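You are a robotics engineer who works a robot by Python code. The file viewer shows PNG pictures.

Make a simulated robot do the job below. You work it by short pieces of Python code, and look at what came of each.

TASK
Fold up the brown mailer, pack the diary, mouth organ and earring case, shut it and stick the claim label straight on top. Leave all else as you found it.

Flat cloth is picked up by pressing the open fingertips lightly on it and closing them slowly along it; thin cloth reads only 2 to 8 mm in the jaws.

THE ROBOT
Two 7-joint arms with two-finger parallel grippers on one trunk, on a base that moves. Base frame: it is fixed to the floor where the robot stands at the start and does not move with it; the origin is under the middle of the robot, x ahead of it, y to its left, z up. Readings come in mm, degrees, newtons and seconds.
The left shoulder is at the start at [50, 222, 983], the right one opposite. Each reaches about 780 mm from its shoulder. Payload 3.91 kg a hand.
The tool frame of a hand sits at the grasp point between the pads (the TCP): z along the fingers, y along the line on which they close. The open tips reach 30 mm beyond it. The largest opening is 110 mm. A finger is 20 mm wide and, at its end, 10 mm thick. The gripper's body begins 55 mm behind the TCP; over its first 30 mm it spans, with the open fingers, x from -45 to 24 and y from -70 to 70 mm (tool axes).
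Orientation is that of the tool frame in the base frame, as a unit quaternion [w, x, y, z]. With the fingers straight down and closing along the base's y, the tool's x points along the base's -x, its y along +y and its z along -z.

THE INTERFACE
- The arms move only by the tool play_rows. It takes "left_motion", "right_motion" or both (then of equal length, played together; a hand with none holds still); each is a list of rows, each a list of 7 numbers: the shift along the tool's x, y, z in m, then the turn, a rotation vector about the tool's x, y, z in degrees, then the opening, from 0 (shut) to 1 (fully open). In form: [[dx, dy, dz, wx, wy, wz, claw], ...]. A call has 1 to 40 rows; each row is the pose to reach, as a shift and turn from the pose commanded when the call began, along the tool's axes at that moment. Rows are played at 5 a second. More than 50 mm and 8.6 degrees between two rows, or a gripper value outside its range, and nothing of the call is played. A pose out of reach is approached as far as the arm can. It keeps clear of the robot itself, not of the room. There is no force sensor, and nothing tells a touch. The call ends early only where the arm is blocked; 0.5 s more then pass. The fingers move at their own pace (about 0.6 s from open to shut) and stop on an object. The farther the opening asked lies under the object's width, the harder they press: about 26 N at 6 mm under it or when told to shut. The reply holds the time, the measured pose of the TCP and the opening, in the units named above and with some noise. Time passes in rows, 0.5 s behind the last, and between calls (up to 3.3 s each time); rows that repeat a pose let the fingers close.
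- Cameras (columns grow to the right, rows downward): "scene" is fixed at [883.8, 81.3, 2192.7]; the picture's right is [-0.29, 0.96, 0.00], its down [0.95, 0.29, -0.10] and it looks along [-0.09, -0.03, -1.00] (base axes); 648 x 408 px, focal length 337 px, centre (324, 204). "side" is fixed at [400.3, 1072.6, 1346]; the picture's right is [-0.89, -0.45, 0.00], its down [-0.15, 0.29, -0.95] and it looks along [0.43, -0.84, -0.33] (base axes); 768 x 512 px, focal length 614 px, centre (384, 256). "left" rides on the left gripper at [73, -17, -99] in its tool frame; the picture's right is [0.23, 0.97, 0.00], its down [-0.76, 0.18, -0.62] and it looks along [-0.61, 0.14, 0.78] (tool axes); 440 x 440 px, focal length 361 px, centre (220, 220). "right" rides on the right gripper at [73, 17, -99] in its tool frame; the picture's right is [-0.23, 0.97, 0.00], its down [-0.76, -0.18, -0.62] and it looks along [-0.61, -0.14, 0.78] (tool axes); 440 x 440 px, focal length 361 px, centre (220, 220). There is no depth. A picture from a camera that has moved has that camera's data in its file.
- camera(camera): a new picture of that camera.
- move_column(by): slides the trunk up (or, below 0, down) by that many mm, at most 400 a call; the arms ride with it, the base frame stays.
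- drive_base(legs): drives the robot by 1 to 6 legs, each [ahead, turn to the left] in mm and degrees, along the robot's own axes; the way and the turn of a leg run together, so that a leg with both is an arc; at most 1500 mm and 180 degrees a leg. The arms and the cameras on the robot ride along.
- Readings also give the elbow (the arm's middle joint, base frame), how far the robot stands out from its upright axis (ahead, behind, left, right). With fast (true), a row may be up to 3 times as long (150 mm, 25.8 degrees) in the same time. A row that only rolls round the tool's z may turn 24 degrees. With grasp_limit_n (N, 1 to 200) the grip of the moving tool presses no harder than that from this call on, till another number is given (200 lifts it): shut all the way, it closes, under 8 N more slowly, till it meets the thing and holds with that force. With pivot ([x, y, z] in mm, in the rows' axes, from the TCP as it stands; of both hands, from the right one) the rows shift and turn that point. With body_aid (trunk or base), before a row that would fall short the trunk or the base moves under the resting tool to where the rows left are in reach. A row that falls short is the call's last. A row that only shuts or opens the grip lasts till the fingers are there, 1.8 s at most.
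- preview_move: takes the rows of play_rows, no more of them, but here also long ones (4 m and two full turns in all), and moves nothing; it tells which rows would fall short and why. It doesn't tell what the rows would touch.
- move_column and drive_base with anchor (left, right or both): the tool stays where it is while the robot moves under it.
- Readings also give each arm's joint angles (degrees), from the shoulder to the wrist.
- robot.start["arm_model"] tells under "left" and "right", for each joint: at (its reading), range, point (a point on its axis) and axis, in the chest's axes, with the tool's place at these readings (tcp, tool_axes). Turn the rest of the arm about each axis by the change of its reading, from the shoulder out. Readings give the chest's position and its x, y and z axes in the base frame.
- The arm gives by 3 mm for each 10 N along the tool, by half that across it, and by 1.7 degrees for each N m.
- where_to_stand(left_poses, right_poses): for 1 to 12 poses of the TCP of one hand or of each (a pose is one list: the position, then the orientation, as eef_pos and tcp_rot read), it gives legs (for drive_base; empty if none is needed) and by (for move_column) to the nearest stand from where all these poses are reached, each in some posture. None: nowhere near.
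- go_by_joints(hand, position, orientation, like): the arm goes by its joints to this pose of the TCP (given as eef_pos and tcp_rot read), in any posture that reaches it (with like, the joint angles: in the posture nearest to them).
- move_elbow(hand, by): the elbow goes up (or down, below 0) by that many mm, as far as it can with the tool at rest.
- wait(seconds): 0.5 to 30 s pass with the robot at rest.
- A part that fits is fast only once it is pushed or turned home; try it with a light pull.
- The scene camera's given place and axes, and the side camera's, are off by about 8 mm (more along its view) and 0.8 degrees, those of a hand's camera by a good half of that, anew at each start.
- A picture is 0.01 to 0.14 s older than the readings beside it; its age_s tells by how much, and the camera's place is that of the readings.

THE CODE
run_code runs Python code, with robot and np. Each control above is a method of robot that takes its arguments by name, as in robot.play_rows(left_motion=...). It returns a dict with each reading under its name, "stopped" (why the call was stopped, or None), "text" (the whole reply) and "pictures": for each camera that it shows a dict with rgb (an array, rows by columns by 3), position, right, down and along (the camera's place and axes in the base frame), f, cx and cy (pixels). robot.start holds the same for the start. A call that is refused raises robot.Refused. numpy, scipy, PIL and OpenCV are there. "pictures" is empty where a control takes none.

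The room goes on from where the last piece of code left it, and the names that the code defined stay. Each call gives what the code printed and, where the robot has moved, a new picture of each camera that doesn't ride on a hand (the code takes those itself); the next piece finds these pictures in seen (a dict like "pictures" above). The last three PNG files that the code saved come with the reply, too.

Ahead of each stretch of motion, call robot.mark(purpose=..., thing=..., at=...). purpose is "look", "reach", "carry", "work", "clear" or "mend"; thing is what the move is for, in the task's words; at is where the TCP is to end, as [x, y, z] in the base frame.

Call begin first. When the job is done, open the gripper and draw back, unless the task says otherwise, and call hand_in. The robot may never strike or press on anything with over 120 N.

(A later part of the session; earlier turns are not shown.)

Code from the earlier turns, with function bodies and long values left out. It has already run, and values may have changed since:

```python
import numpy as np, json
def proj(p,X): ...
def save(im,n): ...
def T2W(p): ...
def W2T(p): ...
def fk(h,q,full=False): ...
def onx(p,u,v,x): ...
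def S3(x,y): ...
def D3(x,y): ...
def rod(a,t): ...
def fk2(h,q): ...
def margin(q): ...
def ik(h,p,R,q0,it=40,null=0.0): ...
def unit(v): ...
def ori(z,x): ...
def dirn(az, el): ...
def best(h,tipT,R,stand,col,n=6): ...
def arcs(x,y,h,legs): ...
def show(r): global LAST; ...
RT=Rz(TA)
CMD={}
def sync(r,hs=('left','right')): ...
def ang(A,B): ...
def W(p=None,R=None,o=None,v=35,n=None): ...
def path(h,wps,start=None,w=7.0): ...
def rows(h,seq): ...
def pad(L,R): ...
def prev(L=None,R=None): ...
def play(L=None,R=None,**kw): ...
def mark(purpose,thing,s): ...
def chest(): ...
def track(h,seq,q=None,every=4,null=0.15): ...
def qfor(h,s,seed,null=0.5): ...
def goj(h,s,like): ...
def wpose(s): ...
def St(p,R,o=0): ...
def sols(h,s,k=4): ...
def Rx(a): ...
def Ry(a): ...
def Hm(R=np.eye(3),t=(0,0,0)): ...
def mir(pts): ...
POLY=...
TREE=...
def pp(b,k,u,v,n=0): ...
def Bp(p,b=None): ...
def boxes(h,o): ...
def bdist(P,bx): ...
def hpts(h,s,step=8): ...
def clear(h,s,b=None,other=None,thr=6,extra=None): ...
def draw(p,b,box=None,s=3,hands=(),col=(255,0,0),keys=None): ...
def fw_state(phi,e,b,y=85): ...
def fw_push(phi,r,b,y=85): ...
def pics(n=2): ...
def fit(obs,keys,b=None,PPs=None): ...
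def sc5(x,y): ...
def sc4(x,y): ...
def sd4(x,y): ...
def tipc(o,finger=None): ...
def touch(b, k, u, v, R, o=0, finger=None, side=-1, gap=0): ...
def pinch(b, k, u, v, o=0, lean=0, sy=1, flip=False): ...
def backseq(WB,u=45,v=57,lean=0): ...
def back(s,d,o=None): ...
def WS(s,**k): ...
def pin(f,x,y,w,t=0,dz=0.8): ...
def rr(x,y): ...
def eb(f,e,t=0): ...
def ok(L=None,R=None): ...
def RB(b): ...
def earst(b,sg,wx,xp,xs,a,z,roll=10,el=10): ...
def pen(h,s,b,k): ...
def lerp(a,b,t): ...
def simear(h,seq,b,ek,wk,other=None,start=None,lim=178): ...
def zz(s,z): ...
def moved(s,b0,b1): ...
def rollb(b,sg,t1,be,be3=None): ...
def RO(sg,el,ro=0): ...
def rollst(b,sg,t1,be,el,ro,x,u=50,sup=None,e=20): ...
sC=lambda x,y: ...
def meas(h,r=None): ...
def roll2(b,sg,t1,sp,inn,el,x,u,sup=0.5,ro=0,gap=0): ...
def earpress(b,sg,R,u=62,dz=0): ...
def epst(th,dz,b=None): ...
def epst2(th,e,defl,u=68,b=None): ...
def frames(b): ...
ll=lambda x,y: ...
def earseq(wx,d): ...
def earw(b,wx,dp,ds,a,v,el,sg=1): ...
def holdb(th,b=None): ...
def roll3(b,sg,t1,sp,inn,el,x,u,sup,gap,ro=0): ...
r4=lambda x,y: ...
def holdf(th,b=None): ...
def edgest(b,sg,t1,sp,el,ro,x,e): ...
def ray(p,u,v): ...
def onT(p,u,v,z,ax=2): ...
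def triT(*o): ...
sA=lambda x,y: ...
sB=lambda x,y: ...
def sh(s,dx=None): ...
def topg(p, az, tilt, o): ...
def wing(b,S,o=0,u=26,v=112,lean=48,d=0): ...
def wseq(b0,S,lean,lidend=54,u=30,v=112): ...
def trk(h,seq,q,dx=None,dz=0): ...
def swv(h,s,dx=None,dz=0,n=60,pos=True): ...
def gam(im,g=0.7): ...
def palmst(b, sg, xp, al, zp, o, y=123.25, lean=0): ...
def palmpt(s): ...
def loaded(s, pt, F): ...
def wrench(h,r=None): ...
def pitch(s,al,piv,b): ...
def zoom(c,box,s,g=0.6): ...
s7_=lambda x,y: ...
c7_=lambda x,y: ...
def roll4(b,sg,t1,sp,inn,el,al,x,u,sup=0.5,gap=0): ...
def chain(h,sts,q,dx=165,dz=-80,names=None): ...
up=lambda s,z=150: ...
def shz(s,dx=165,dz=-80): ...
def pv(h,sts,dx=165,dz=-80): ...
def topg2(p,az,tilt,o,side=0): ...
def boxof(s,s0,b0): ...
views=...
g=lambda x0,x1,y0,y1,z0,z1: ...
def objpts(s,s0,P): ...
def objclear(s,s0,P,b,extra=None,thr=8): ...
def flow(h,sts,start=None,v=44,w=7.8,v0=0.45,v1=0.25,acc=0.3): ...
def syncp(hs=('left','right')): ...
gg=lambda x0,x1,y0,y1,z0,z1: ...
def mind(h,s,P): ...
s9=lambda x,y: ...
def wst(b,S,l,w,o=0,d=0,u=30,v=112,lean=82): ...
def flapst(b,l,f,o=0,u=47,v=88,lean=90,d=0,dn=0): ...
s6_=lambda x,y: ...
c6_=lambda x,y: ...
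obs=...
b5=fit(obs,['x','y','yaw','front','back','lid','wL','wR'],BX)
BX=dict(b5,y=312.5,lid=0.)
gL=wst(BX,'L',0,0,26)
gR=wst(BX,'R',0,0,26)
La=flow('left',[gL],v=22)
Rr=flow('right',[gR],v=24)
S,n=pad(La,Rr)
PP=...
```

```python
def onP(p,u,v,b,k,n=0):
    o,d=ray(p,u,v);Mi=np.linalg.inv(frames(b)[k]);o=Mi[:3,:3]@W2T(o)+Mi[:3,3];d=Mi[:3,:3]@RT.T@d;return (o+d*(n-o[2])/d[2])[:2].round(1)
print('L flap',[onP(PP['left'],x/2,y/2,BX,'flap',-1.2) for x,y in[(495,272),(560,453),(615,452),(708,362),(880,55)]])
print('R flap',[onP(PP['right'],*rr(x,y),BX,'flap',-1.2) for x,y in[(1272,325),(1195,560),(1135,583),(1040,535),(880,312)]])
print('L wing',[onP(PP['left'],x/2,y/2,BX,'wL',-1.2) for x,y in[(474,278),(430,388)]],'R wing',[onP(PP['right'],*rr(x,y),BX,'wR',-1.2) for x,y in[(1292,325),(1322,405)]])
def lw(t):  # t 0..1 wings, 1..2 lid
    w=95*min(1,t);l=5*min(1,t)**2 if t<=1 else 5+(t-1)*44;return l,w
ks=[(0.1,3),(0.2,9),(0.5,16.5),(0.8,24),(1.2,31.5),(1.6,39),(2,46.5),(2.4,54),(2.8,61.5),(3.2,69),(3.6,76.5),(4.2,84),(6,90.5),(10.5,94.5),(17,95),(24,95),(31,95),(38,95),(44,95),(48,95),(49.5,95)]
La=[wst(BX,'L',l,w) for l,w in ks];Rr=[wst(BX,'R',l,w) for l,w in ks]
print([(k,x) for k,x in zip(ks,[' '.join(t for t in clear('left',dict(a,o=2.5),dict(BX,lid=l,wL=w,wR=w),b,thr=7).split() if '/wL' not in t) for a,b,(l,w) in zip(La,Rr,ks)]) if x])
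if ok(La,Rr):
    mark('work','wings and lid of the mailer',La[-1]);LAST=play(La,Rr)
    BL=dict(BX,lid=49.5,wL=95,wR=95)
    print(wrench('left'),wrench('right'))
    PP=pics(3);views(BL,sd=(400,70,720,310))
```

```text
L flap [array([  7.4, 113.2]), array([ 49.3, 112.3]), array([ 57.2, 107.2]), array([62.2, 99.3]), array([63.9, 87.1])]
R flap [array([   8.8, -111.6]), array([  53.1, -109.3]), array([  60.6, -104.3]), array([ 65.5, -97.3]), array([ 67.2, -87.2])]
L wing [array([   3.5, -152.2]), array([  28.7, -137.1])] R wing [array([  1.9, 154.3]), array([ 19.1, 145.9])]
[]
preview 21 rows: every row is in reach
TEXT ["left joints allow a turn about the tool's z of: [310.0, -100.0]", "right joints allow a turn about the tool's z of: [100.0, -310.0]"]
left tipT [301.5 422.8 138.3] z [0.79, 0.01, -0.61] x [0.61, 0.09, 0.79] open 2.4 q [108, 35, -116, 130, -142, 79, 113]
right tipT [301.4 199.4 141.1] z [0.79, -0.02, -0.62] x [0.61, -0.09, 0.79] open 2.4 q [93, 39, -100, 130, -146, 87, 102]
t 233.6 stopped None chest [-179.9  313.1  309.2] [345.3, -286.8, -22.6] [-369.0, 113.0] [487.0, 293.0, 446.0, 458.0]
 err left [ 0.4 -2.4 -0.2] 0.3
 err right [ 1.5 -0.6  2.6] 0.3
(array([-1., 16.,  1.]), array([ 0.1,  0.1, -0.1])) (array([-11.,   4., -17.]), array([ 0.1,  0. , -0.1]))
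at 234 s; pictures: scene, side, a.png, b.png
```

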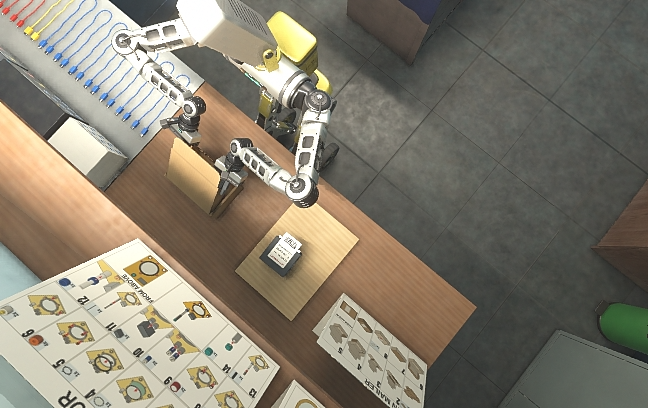

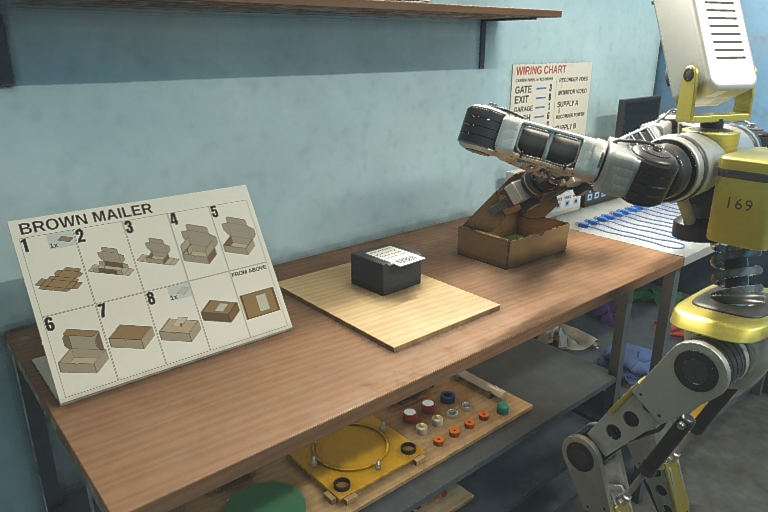

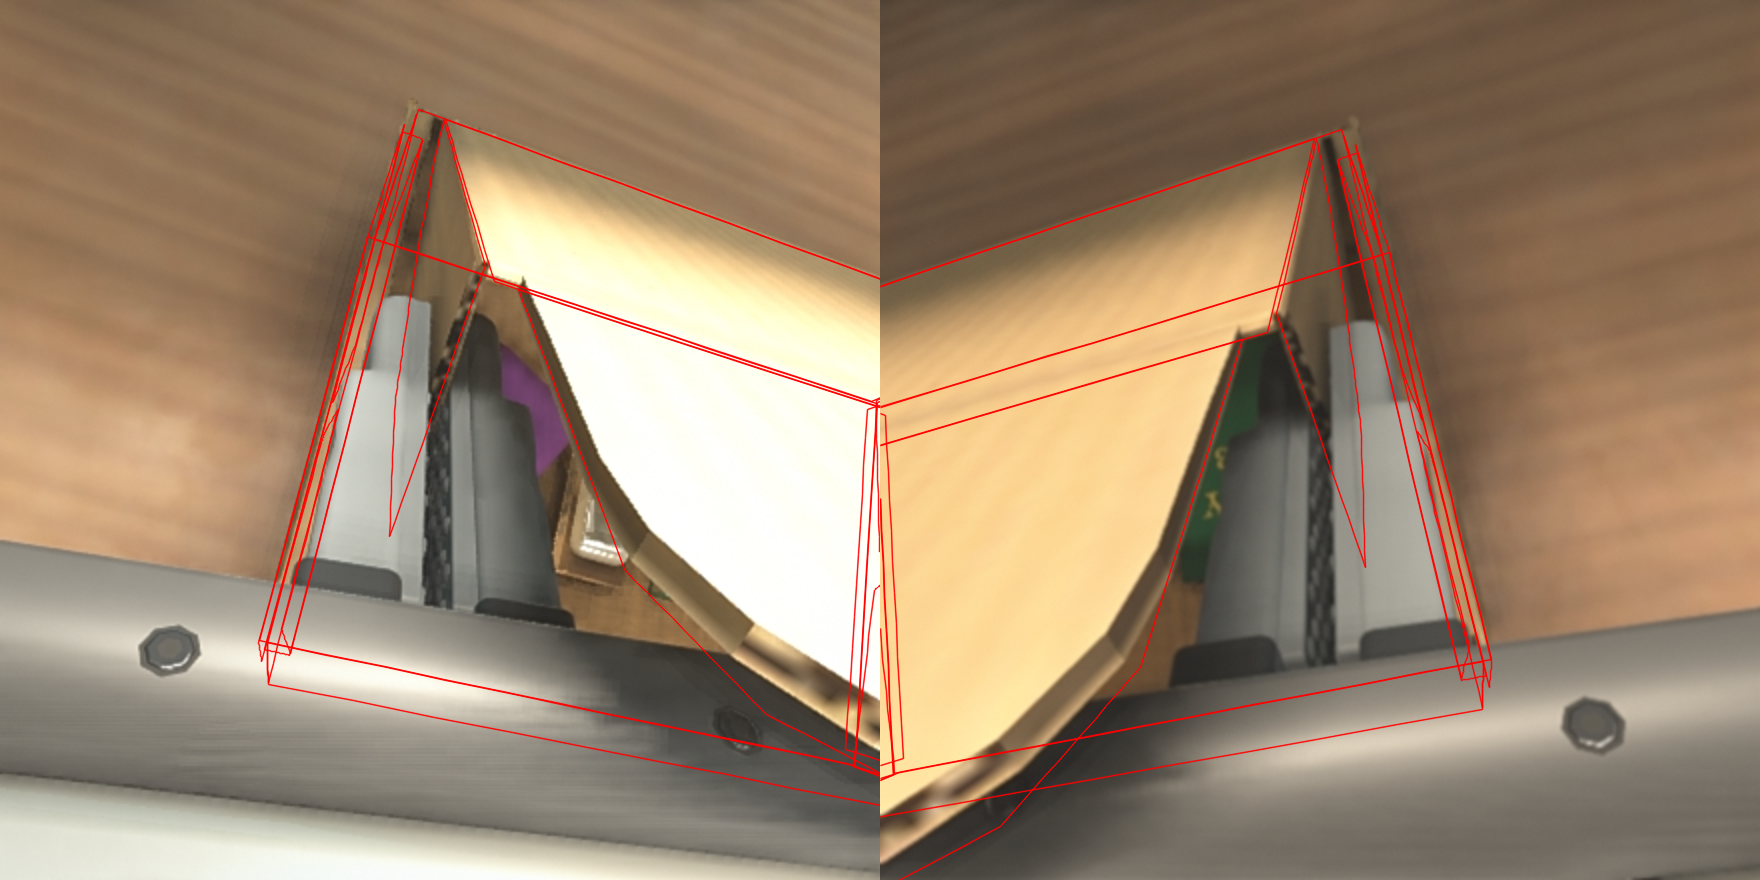

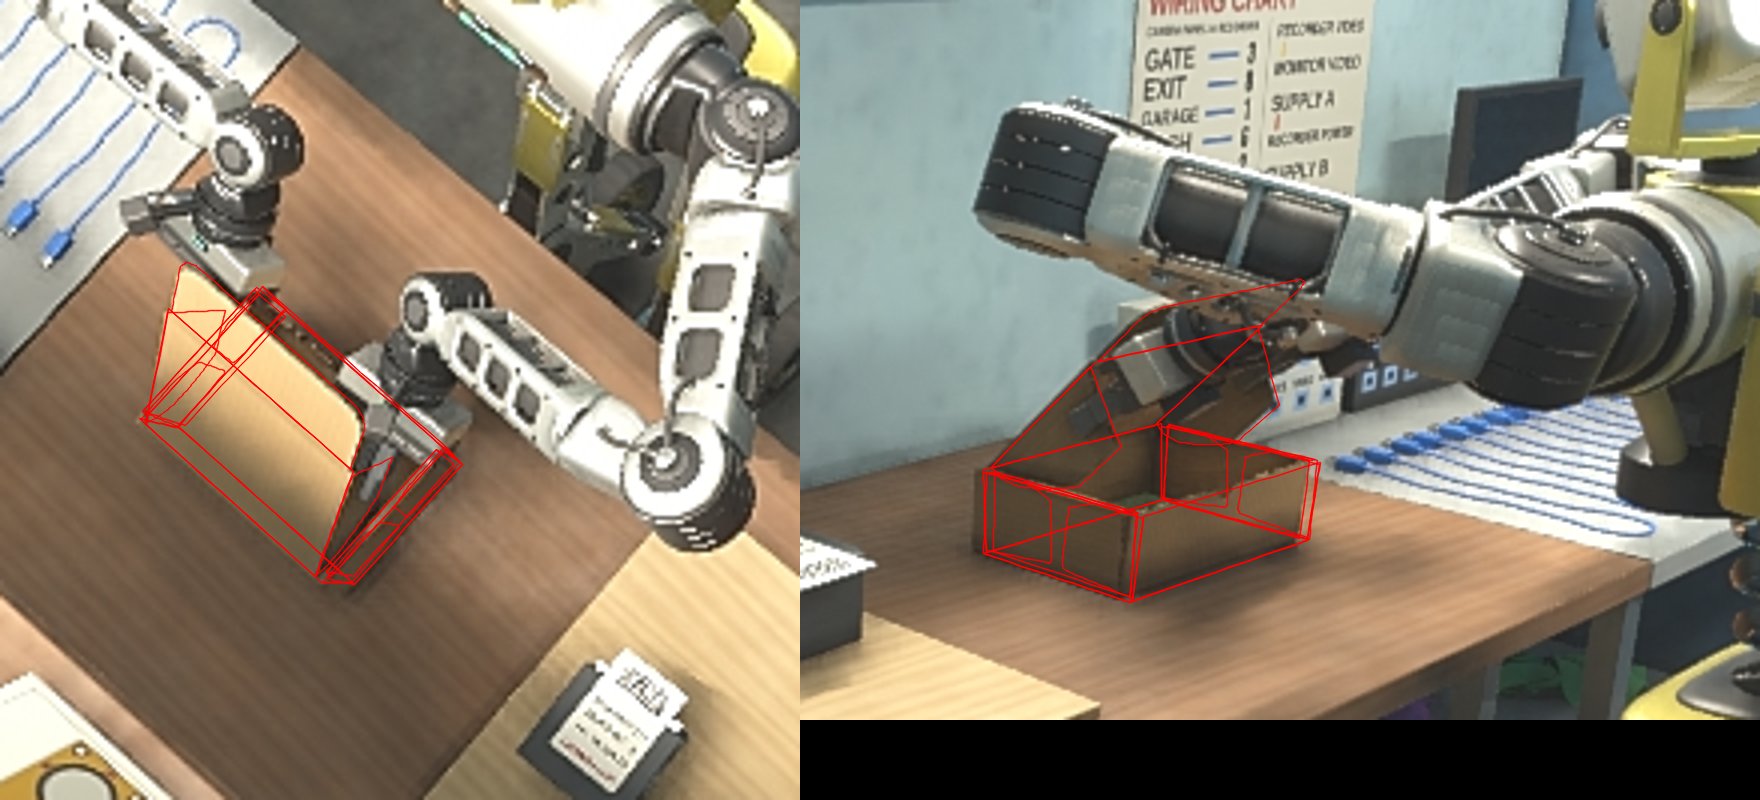

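```python
PP=pics(6)
save(zoom('side',(445,160,585,280),11,0.55),'a.png')
save(np.hstack([zoom('left',(160,30,280,200),6,0.8),zoom('right',(160,30,280,200),6,0.8)]),'b.png')
```

```text
at 234 s; pictures: a.png, b.png
```

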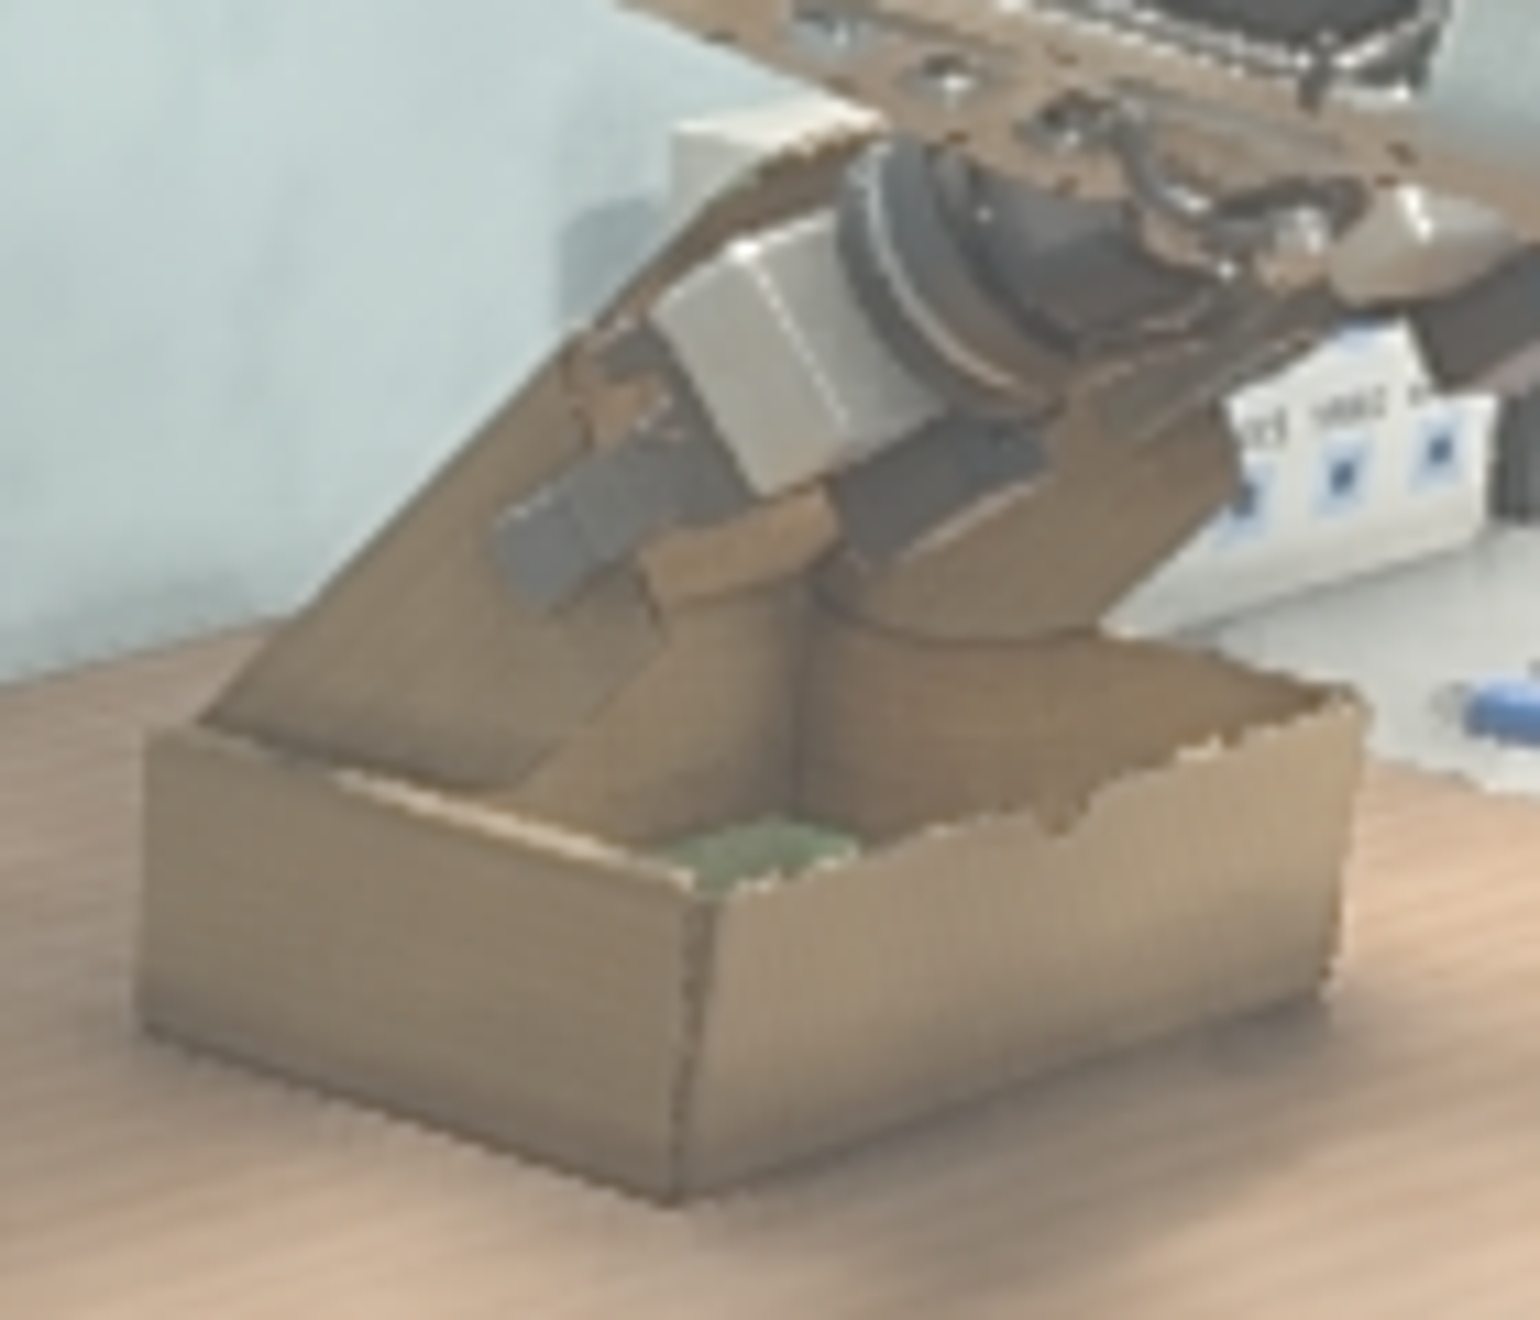

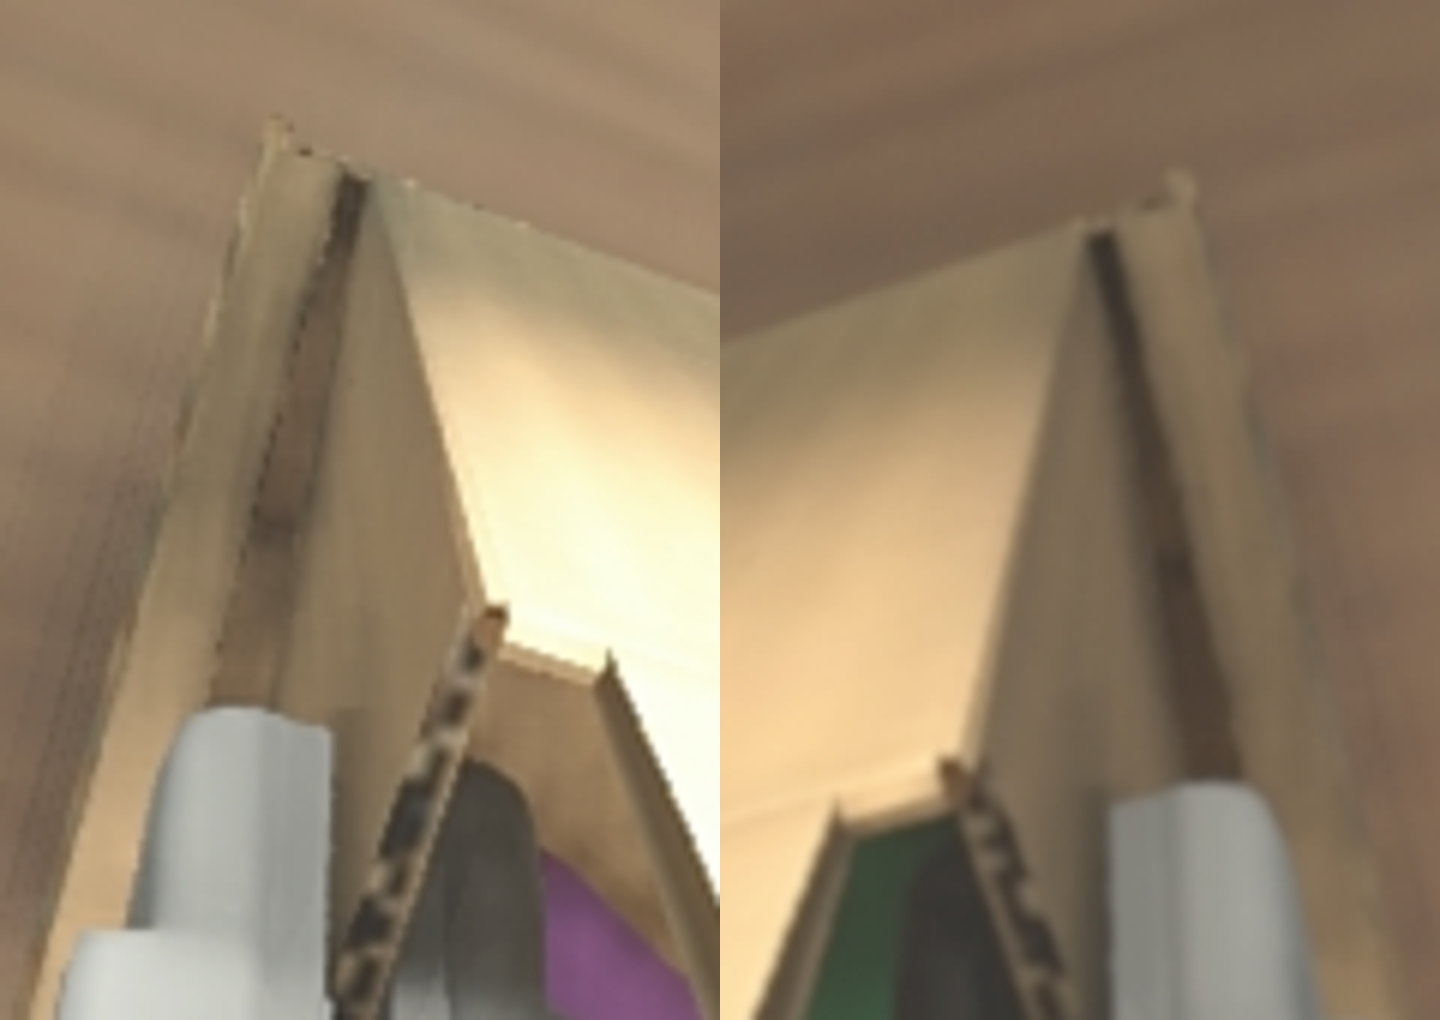

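```python
s11=lambda x,y:(445+x/11,160+y/11)
obs=[('side','outL',0,-82.5,*s11(138,1030)),('side','outL',0,82.5,*s11(675,1203)),('side','outL',75,-82.5,*s11(147,738)),('side','outL',75,82.5,*s11(688,900)),
('side','front',75,-123.5,*s11(712,900)),('side','front',75,123.5,*s11(1367,705)),('side','front',0,123.5,*s11(1325,985)),('side','lid',159,114.5,*s11(583,325)),('side','wL',67,-130,*s11(665,632)),('side','wR',67,130,*s11(1240,495)),
('left','lid',159,114.5,160+495/6,30+640/6),('right','lid',159,-114.5,160+(955-720)/6,30+795/6),('left','outL',75,-82.5,160+275/6,30+122/6),('right','outR',75,82.5,160+(1183-720)/6,30+175/6)]
BL=fit(obs,['x','y','yaw','front','back','lid'],BL)
POLY['flap']=[(0,111),(50,110.5),(59,106),(65,98),(68,87),(68,-87),(65,-98),(59,-106),(50,-110.5),(0,-111)]
syncp()
bR=dict(BL,wL=88,wR=88,back=87,lid=BL['lid']+BL['back']-87-1)
oL=dict(CMD['left'],o=15);oR=dict(CMD['right'],o=15)
l1=back(oL,44);l1['p']=l1['p']+[0,4,0]
l2=back(oL,62,6);l2['p']=l2['p']+[8,50,14]
La=flow('left',[l1,l2],start=oL,v=30)
preF=flapst(bR,bR['lid'],0,o=28,u=48,v=88,d=42)
r1=back(oR,44);r1['p']=r1['p']+[0,-4,0]
r2=lerp(r1,preF,0.22);r2['p']=r1['p']+[-6,-40,14]
r3=lerp(r1,preF,0.65);r3['p']=np.array([262,152,205.])
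Rr=flow('right',[r1,r2,r3,preF],start=oR,v=36)
S,n=pad(La,Rr)
for a,b in zip(S['left'],S['right']): print(b['p'].round(0),clear('left',a,bR,b,thr=9),'|',clear('right',b,bR,thr=9))
print(ok([oL]+La,[oR]+Rr));track('right',Rr,every=4)
```

```text
{'x': 320.8, 'y': 312.3, 'yaw': -0.5, 'front': 87.1, 'back': 88.1, 'lid': 47.3} res [ 1.1 -0.2  0.5  0.2  1.3 -0.6  1.3 -1.   0.4 -1.   0.2 -1.   0.2 -0.3 -0.4  2.2  0.2  2.3  0.4  0.9  1.9  0.  -1.8  0.5  1.3 -0.9 -2.   0.3]
[289. 199. 150.] tip-/wL:0 | tip+/wR:3
[269. 197. 166.] tip-/wL:7 | 
[263. 182. 175.]  | 
[262. 169. 178.]  | 
[261. 160. 180.]  | 
[261. 156. 183.]  | 
[261. 155. 186.]  | 
[261. 154. 190.]  | 
[261. 153. 193.]  | 
[262. 153. 196.]  | 
[262. 152. 199.]  | 
[262. 152. 202.]  | 
[262. 152. 205.]  | 
[262. 154. 209.]  | 
[262. 158. 213.]  | 
[262. 164. 217.]  | 
[261. 171. 221.]  | 
[261. 177. 224.]  | 
[261. 181. 226.]  | 
[261. 183. 227.]  | 
preview 21 rows: every row is in reach
True
  right 3 [ 101.   55.  -95.  138. -127.   76.   99.] m 6 e 0.0
  right 7 [ 97.  70. -88. 127. -93.  56.  79.] m 17 e 0.0
  right 11 [ 88.  73. -83. 113. -54.  51.  56.] m 31 e 0.0
  right 15 [ 76.  69. -79. 101. -23.  56.  43.] m 43 e 0.0
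  right 19 [ 67.  65. -76.  97.  -7.  58.  39.] m 47 e 0.0
at 234 s; pictures: scene, side
```

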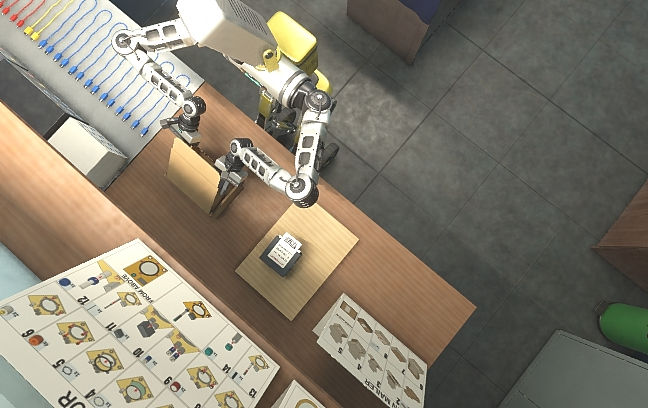

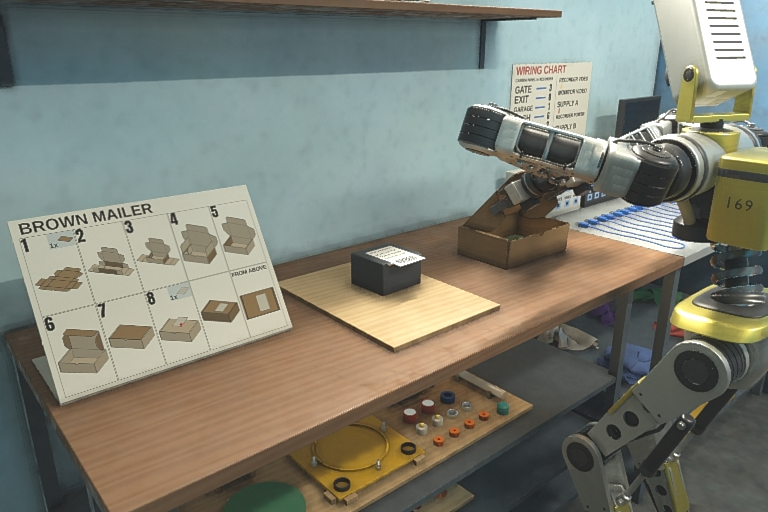

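```python
oL=dict(CMD['left'],o=22);oR=dict(CMD['right'],o=22)
mark('clear','wings of the mailer lid',oL);LAST=play([oL],[oR])
PP=pics(4);views(bR,sd=(400,70,720,310));save(zoom('side',(445,160,585,280),9,0.55),'c.png')
```

```text
TEXT ["left joints allow a turn about the tool's z of: [310.0, -100.0]", "right joints allow a turn about the tool's z of: [100.0, -310.0]"]
left tipT [301.3 422.8 138.2] z [0.79, 0.0, -0.62] x [0.61, 0.09, 0.78] open 22.2 q [108, 35, -116, 130, -142, 79, 113]
right tipT [298.3 199.9 139.8] z [0.78, -0.01, -0.62] x [0.62, -0.09, 0.78] open 22.2 q [93, 39, -100, 131, -146, 87, 102]
t 234.2 stopped None chest [-179.8  313.2  309.1] [345.3, -286.7, -22.6] [-369.0, 113.0] [487.0, 293.0, 447.0, 458.0]
 err left [-0.2 -0.  -0.1] 0.5
 err right [-3.2  0.5 -1.4] 0.5
at 234 s; pictures: scene, side, a.png, b.png, c.png
```

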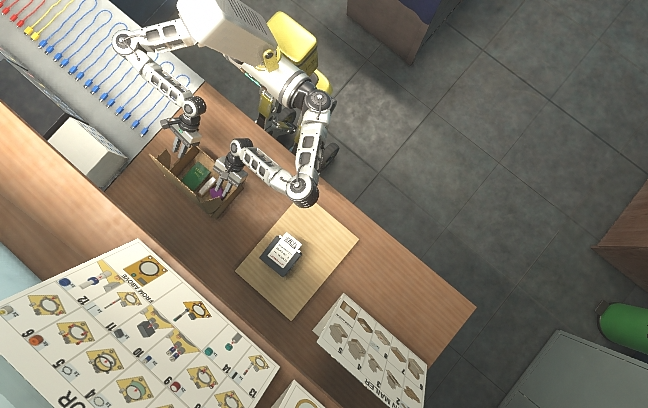

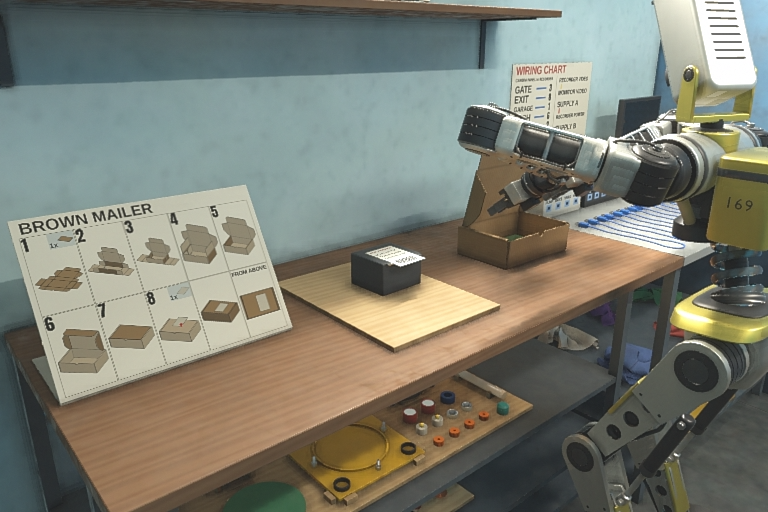

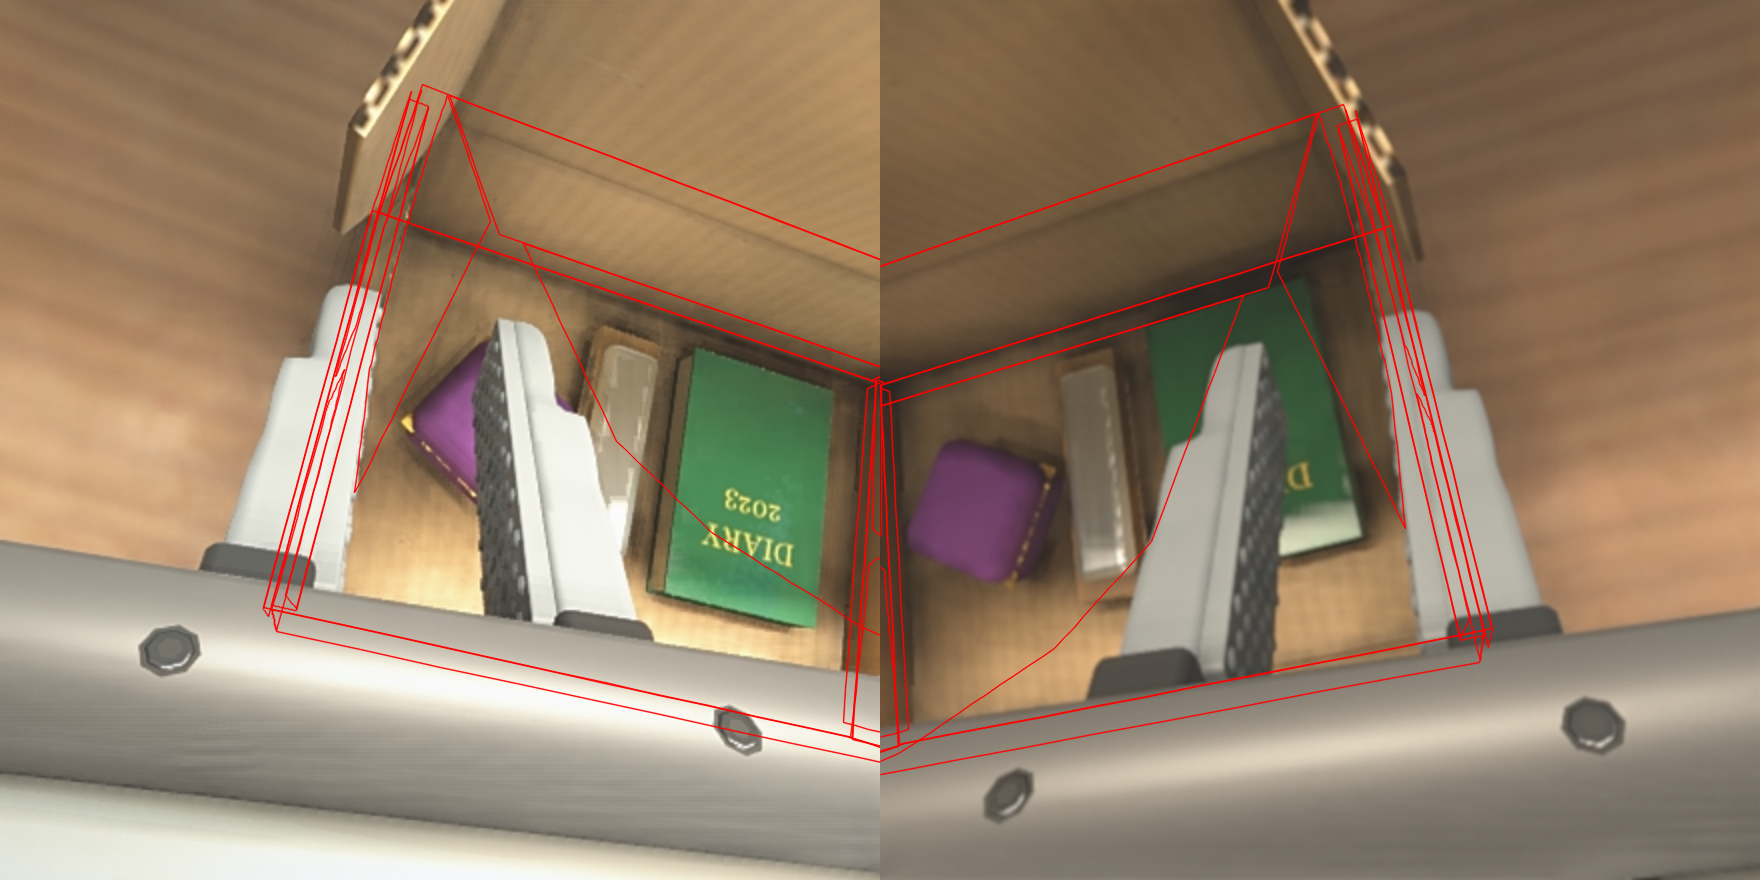

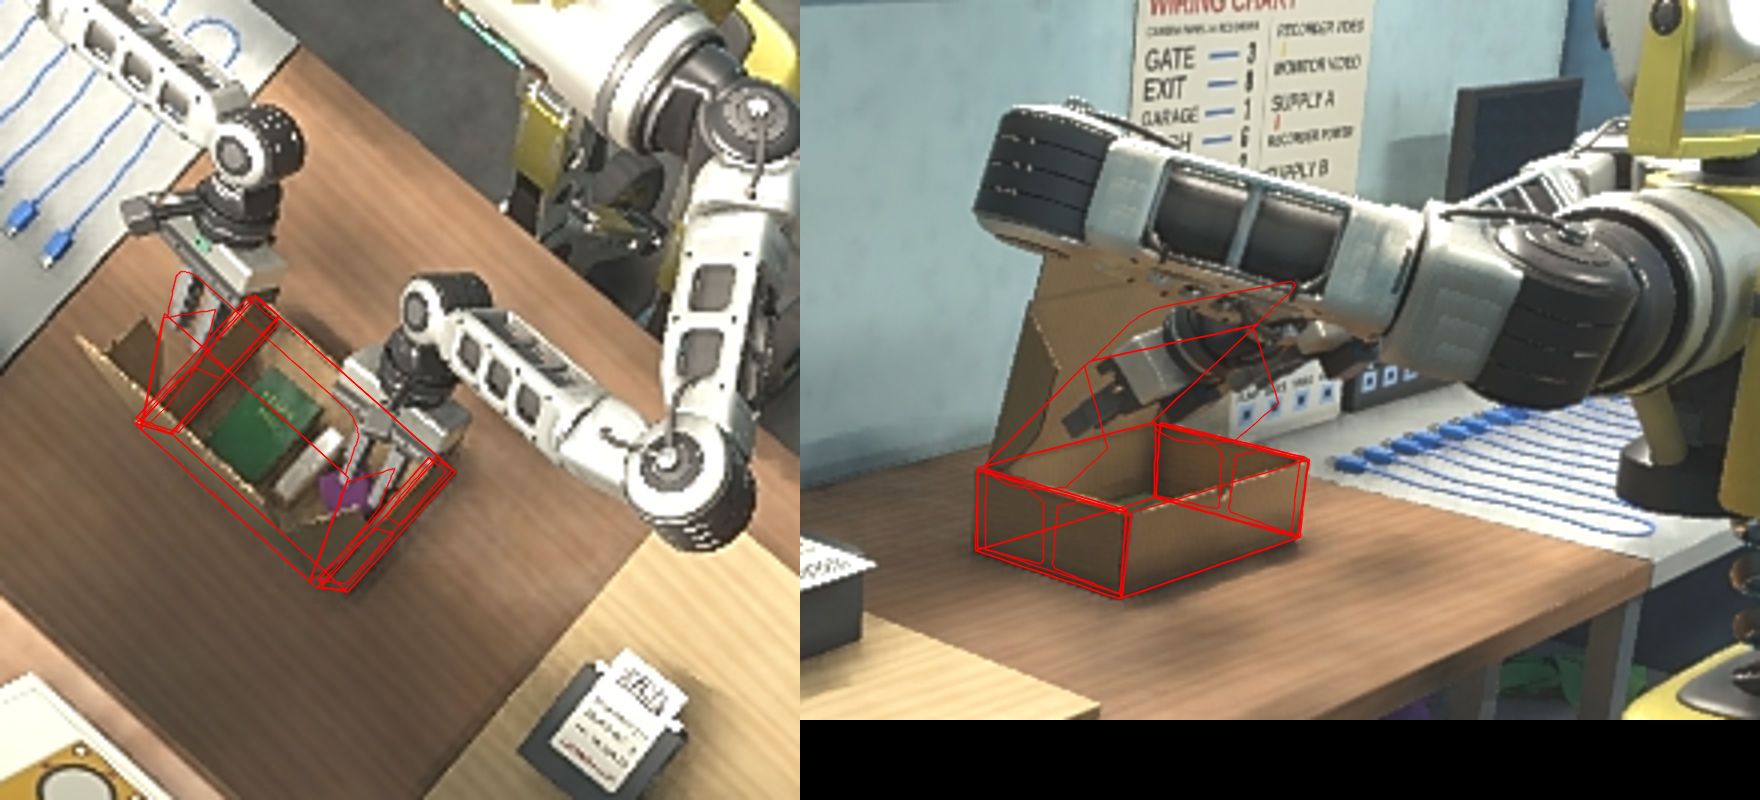

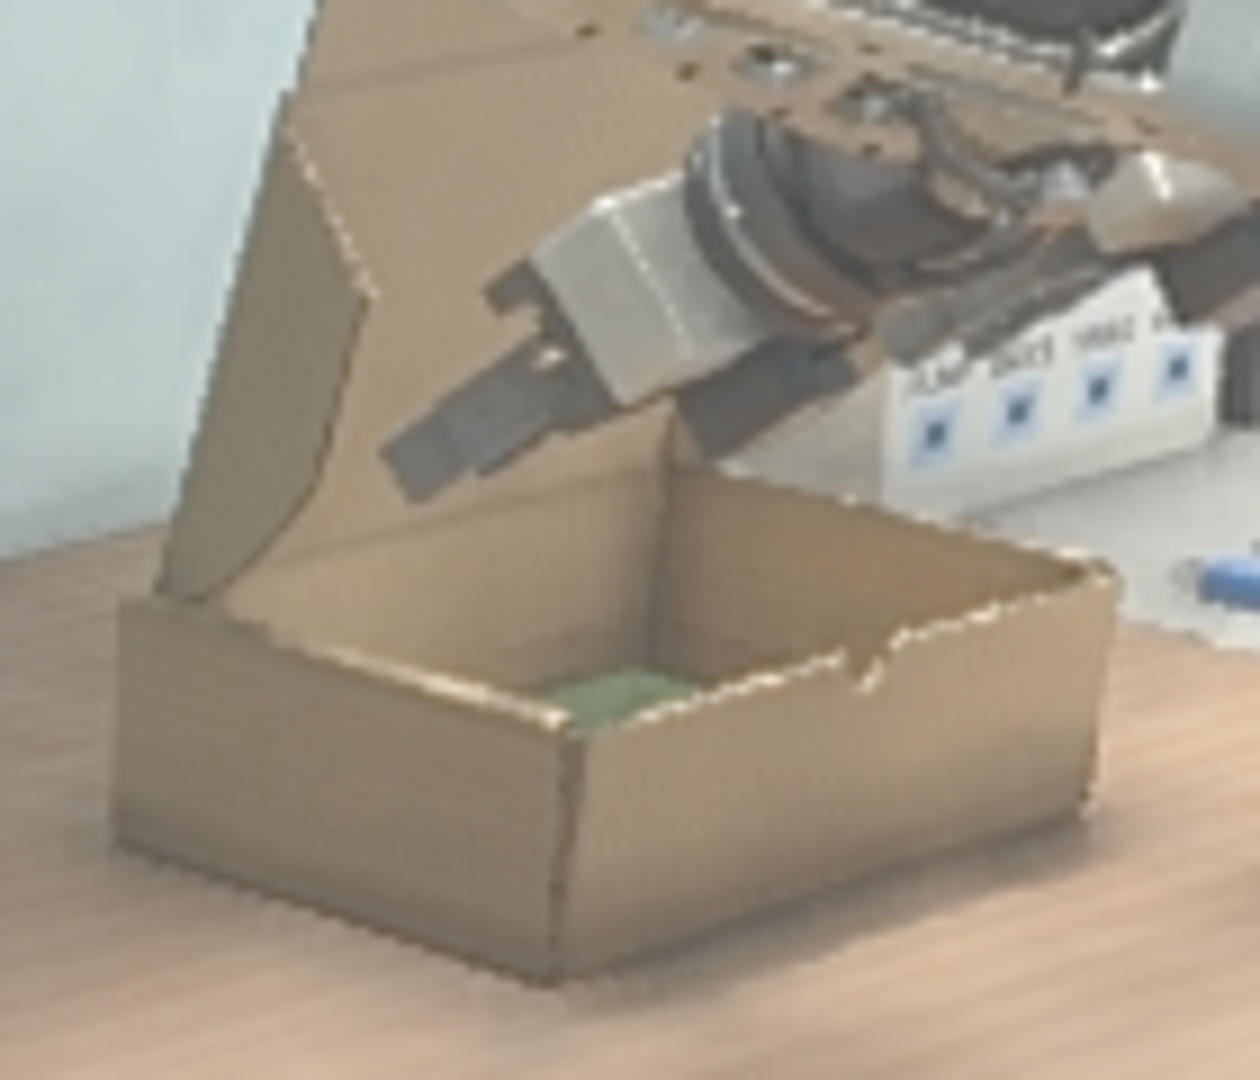

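```python
s9b=lambda x,y:(445+x/9,160+y/9)
obs=[('side','outL',0,-82.5,*s9b(112,842)),('side','outL',0,82.5,*s9b(552,986)),('side','outL',75,-82.5,*s9b(120,602)),('side','outL',75,82.5,*s9b(563,737)),
('side','front',75,-123.5,*s9b(585,737)),('side','front',75,123.5,*s9b(1120,578)),('side','front',0,123.5,*s9b(1085,808)),('side','lid',159,114.5,*s9b(288,92)),('side','wL',67,-130,*s9b(372,295)),('side','wL',67,-70,*s9b(318,488)),
('left','wL',67,-130,357/2,128/2),('left','wL',67,-70,341/2,230/2),('right','wR',67,130,*rr(1398,175)),('right','wR',67,70,*rr(1420,260))]
b6=fit(obs,['x','y','yaw','front','back','lid','wL','wR'],dict(BL,lid=15,wL=65,wR=65))
views(b6,sd=(400,70,720,310))
```

```text
{'x': 320.1, 'y': 316.3, 'yaw': -0.7, 'front': 85.1, 'back': 89.6, 'lid': 15.4, 'wL': 75.0, 'wR': 69.2} res [ 0.3  0.2 -0.4  0.4  0.4 -0.1  0.2 -0.7  0.  -0.4  0.3 -0.5 -0.5 -0.1 -0.9  0.5  0.7 -0.   0.8  0.1  0.5 -0.1 -1.  -0.3  0.1  0.3 -0.  -0.3]
at 234 s; pictures: a.png, b.png
```

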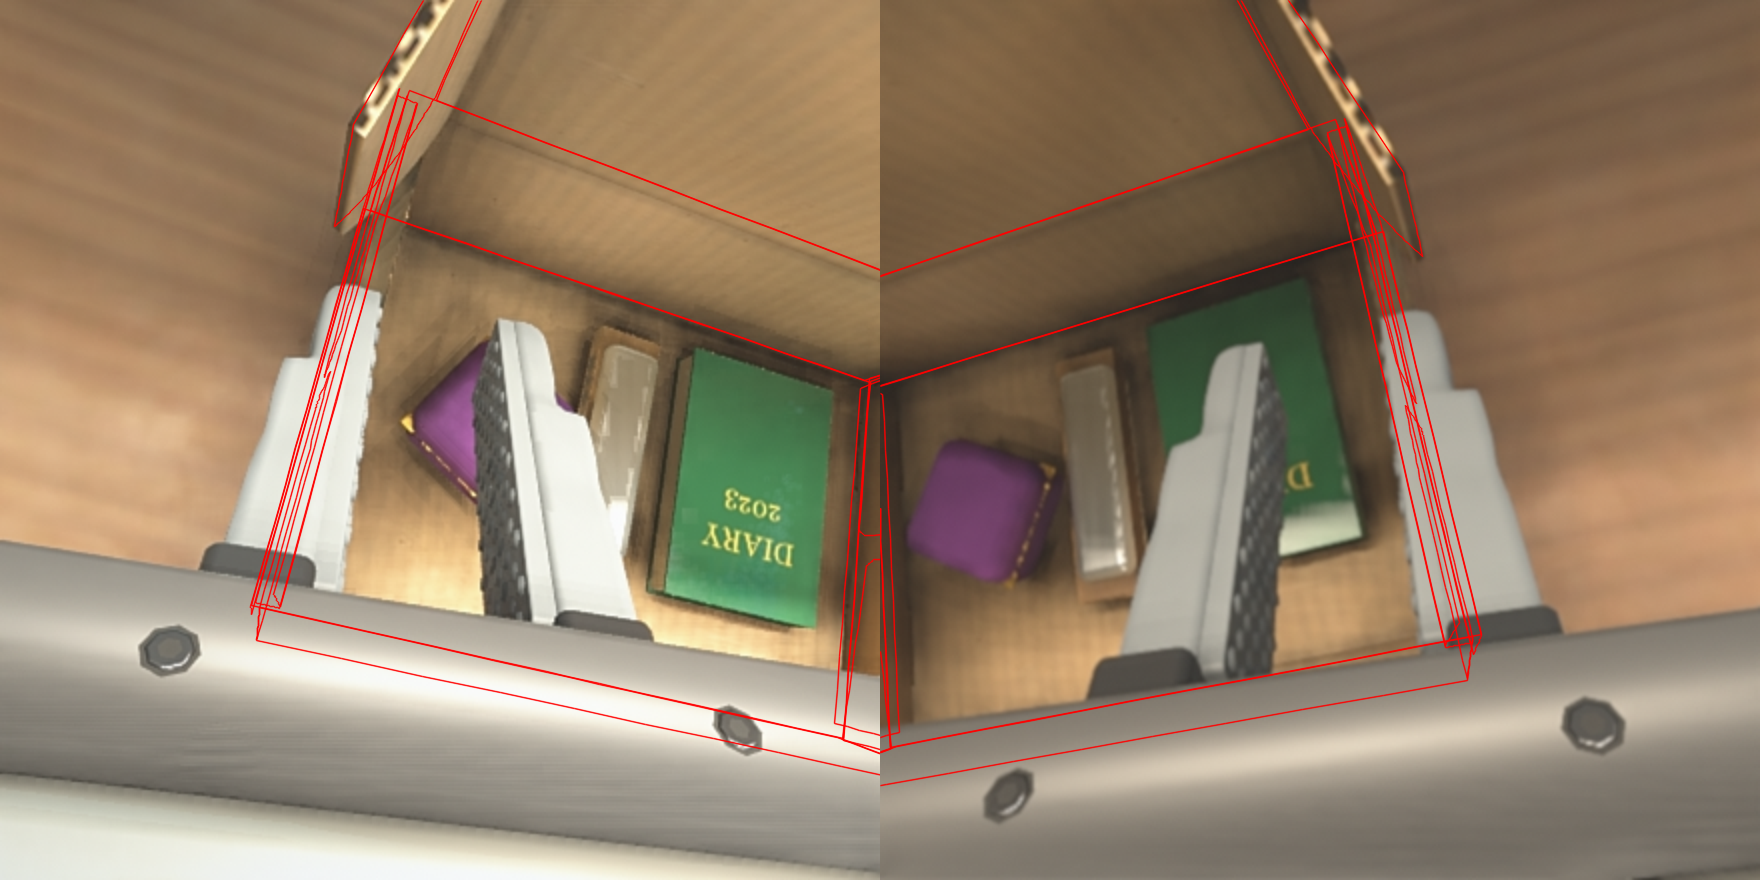

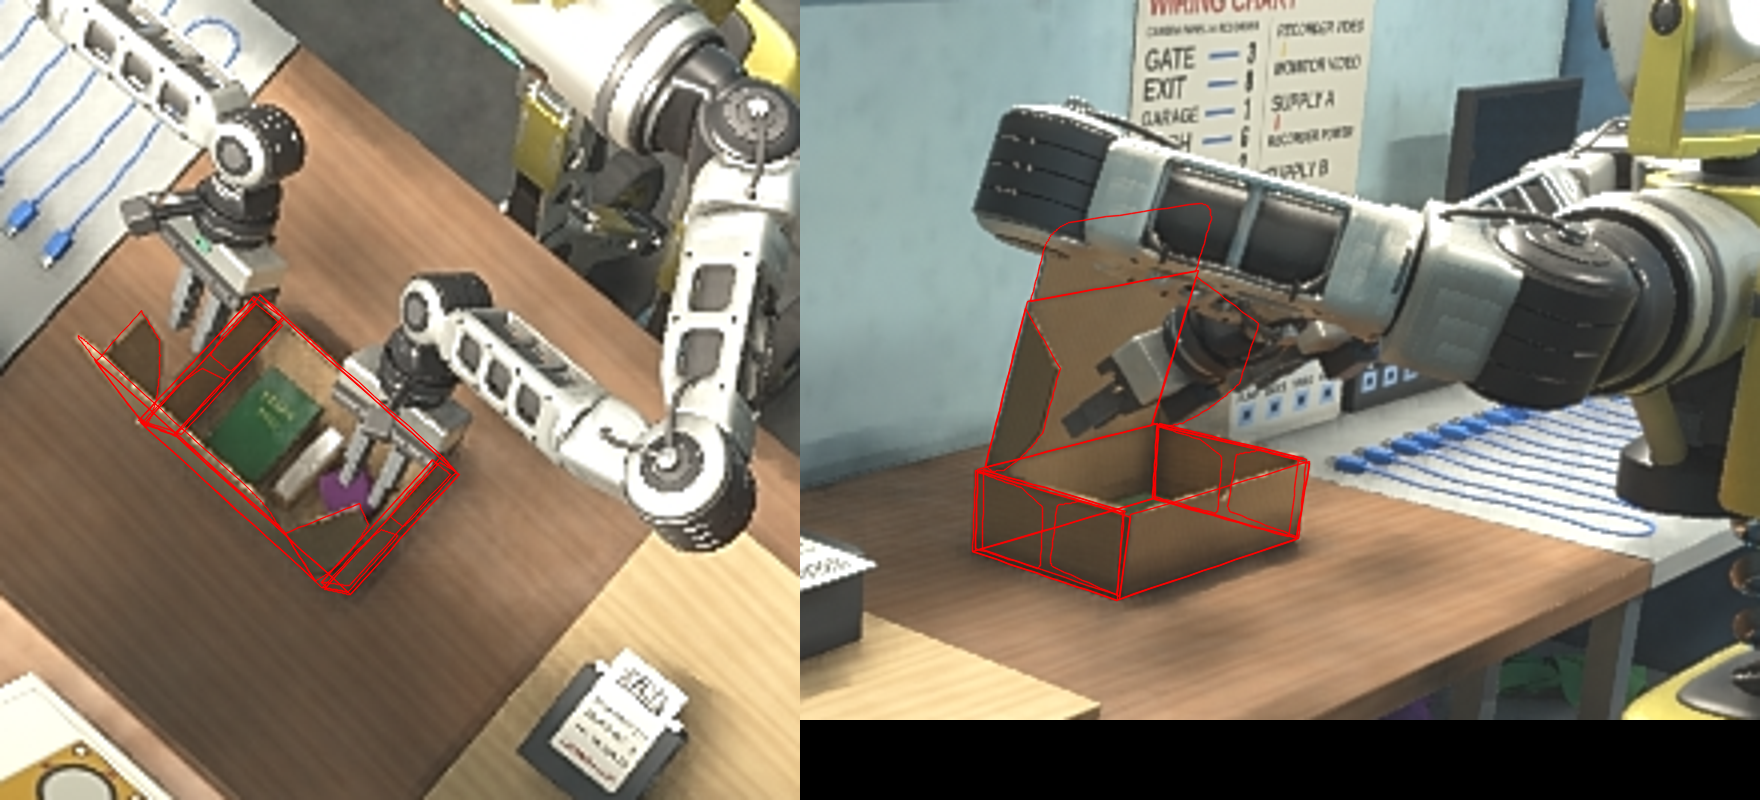

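```python
obs+=[('left','lid',0,115.2,457/2,122/2),('right','lid',0,-115.2,*rr(1302,138))]
b6=fit(obs,['x','y','yaw','front','back','lid','wL','wR'],b6)
syncp()
LE=76
def wst2(b,S,l,w,o=0,d=0,u=31,v=112): return wst(b,S,l,w,o,d,u,v,LE)
P_={}
for h,S in(('left','L'),('right','R')):
    g_=wst2(b6,S,b6['lid'],b6['w'+S],26);p_=wst2(b6,S,b6['lid'],b6['w'+S],26,u=86,v=112)
    p_['R']=lerp(CMD[h],g_,0.8)['R']
    P_[h]=flow(h,[p_,g_],v=30)
La,Rr=P_['left'],P_['right'];S,n=pad(La,Rr)
for a,b in zip(S['left'],S['right']): print(a['p'].round(0),clear('left',a,b6,b,thr=9),'|',clear('right',b,b6,thr=9))
print(ok(La,Rr))
```

```text
{'x': 322.7, 'y': 313.5, 'yaw': -0.3, 'front': 84.7, 'back': 93.1, 'lid': 11.1, 'wL': 72.4, 'wR': 71.8} res [ 0.4 -0.1 -0.1 -0.   0.5 -0.4  0.6 -1.2  0.5 -0.7  0.1 -0.9 -0.8 -0.7  0.   0.2  0.9 -0.5  1.2 -0.2  0.7 -0.6 -1.4  0.7  0.2  0.   0.2  0.9 -5.7 -2.9  5.
 -1.8]
[300. 429. 141.]  | 
[297. 438. 147.]  | 
[295. 448. 154.]  | 
[295. 454. 163.]  | 
[304. 452. 173.]  | 
[325. 445. 177.]  | 
[339. 440. 179.]  | 
[345. 438. 180.]  | 
preview 8 rows: every row is in reach
True
at 234 s; pictures: scene, side
```

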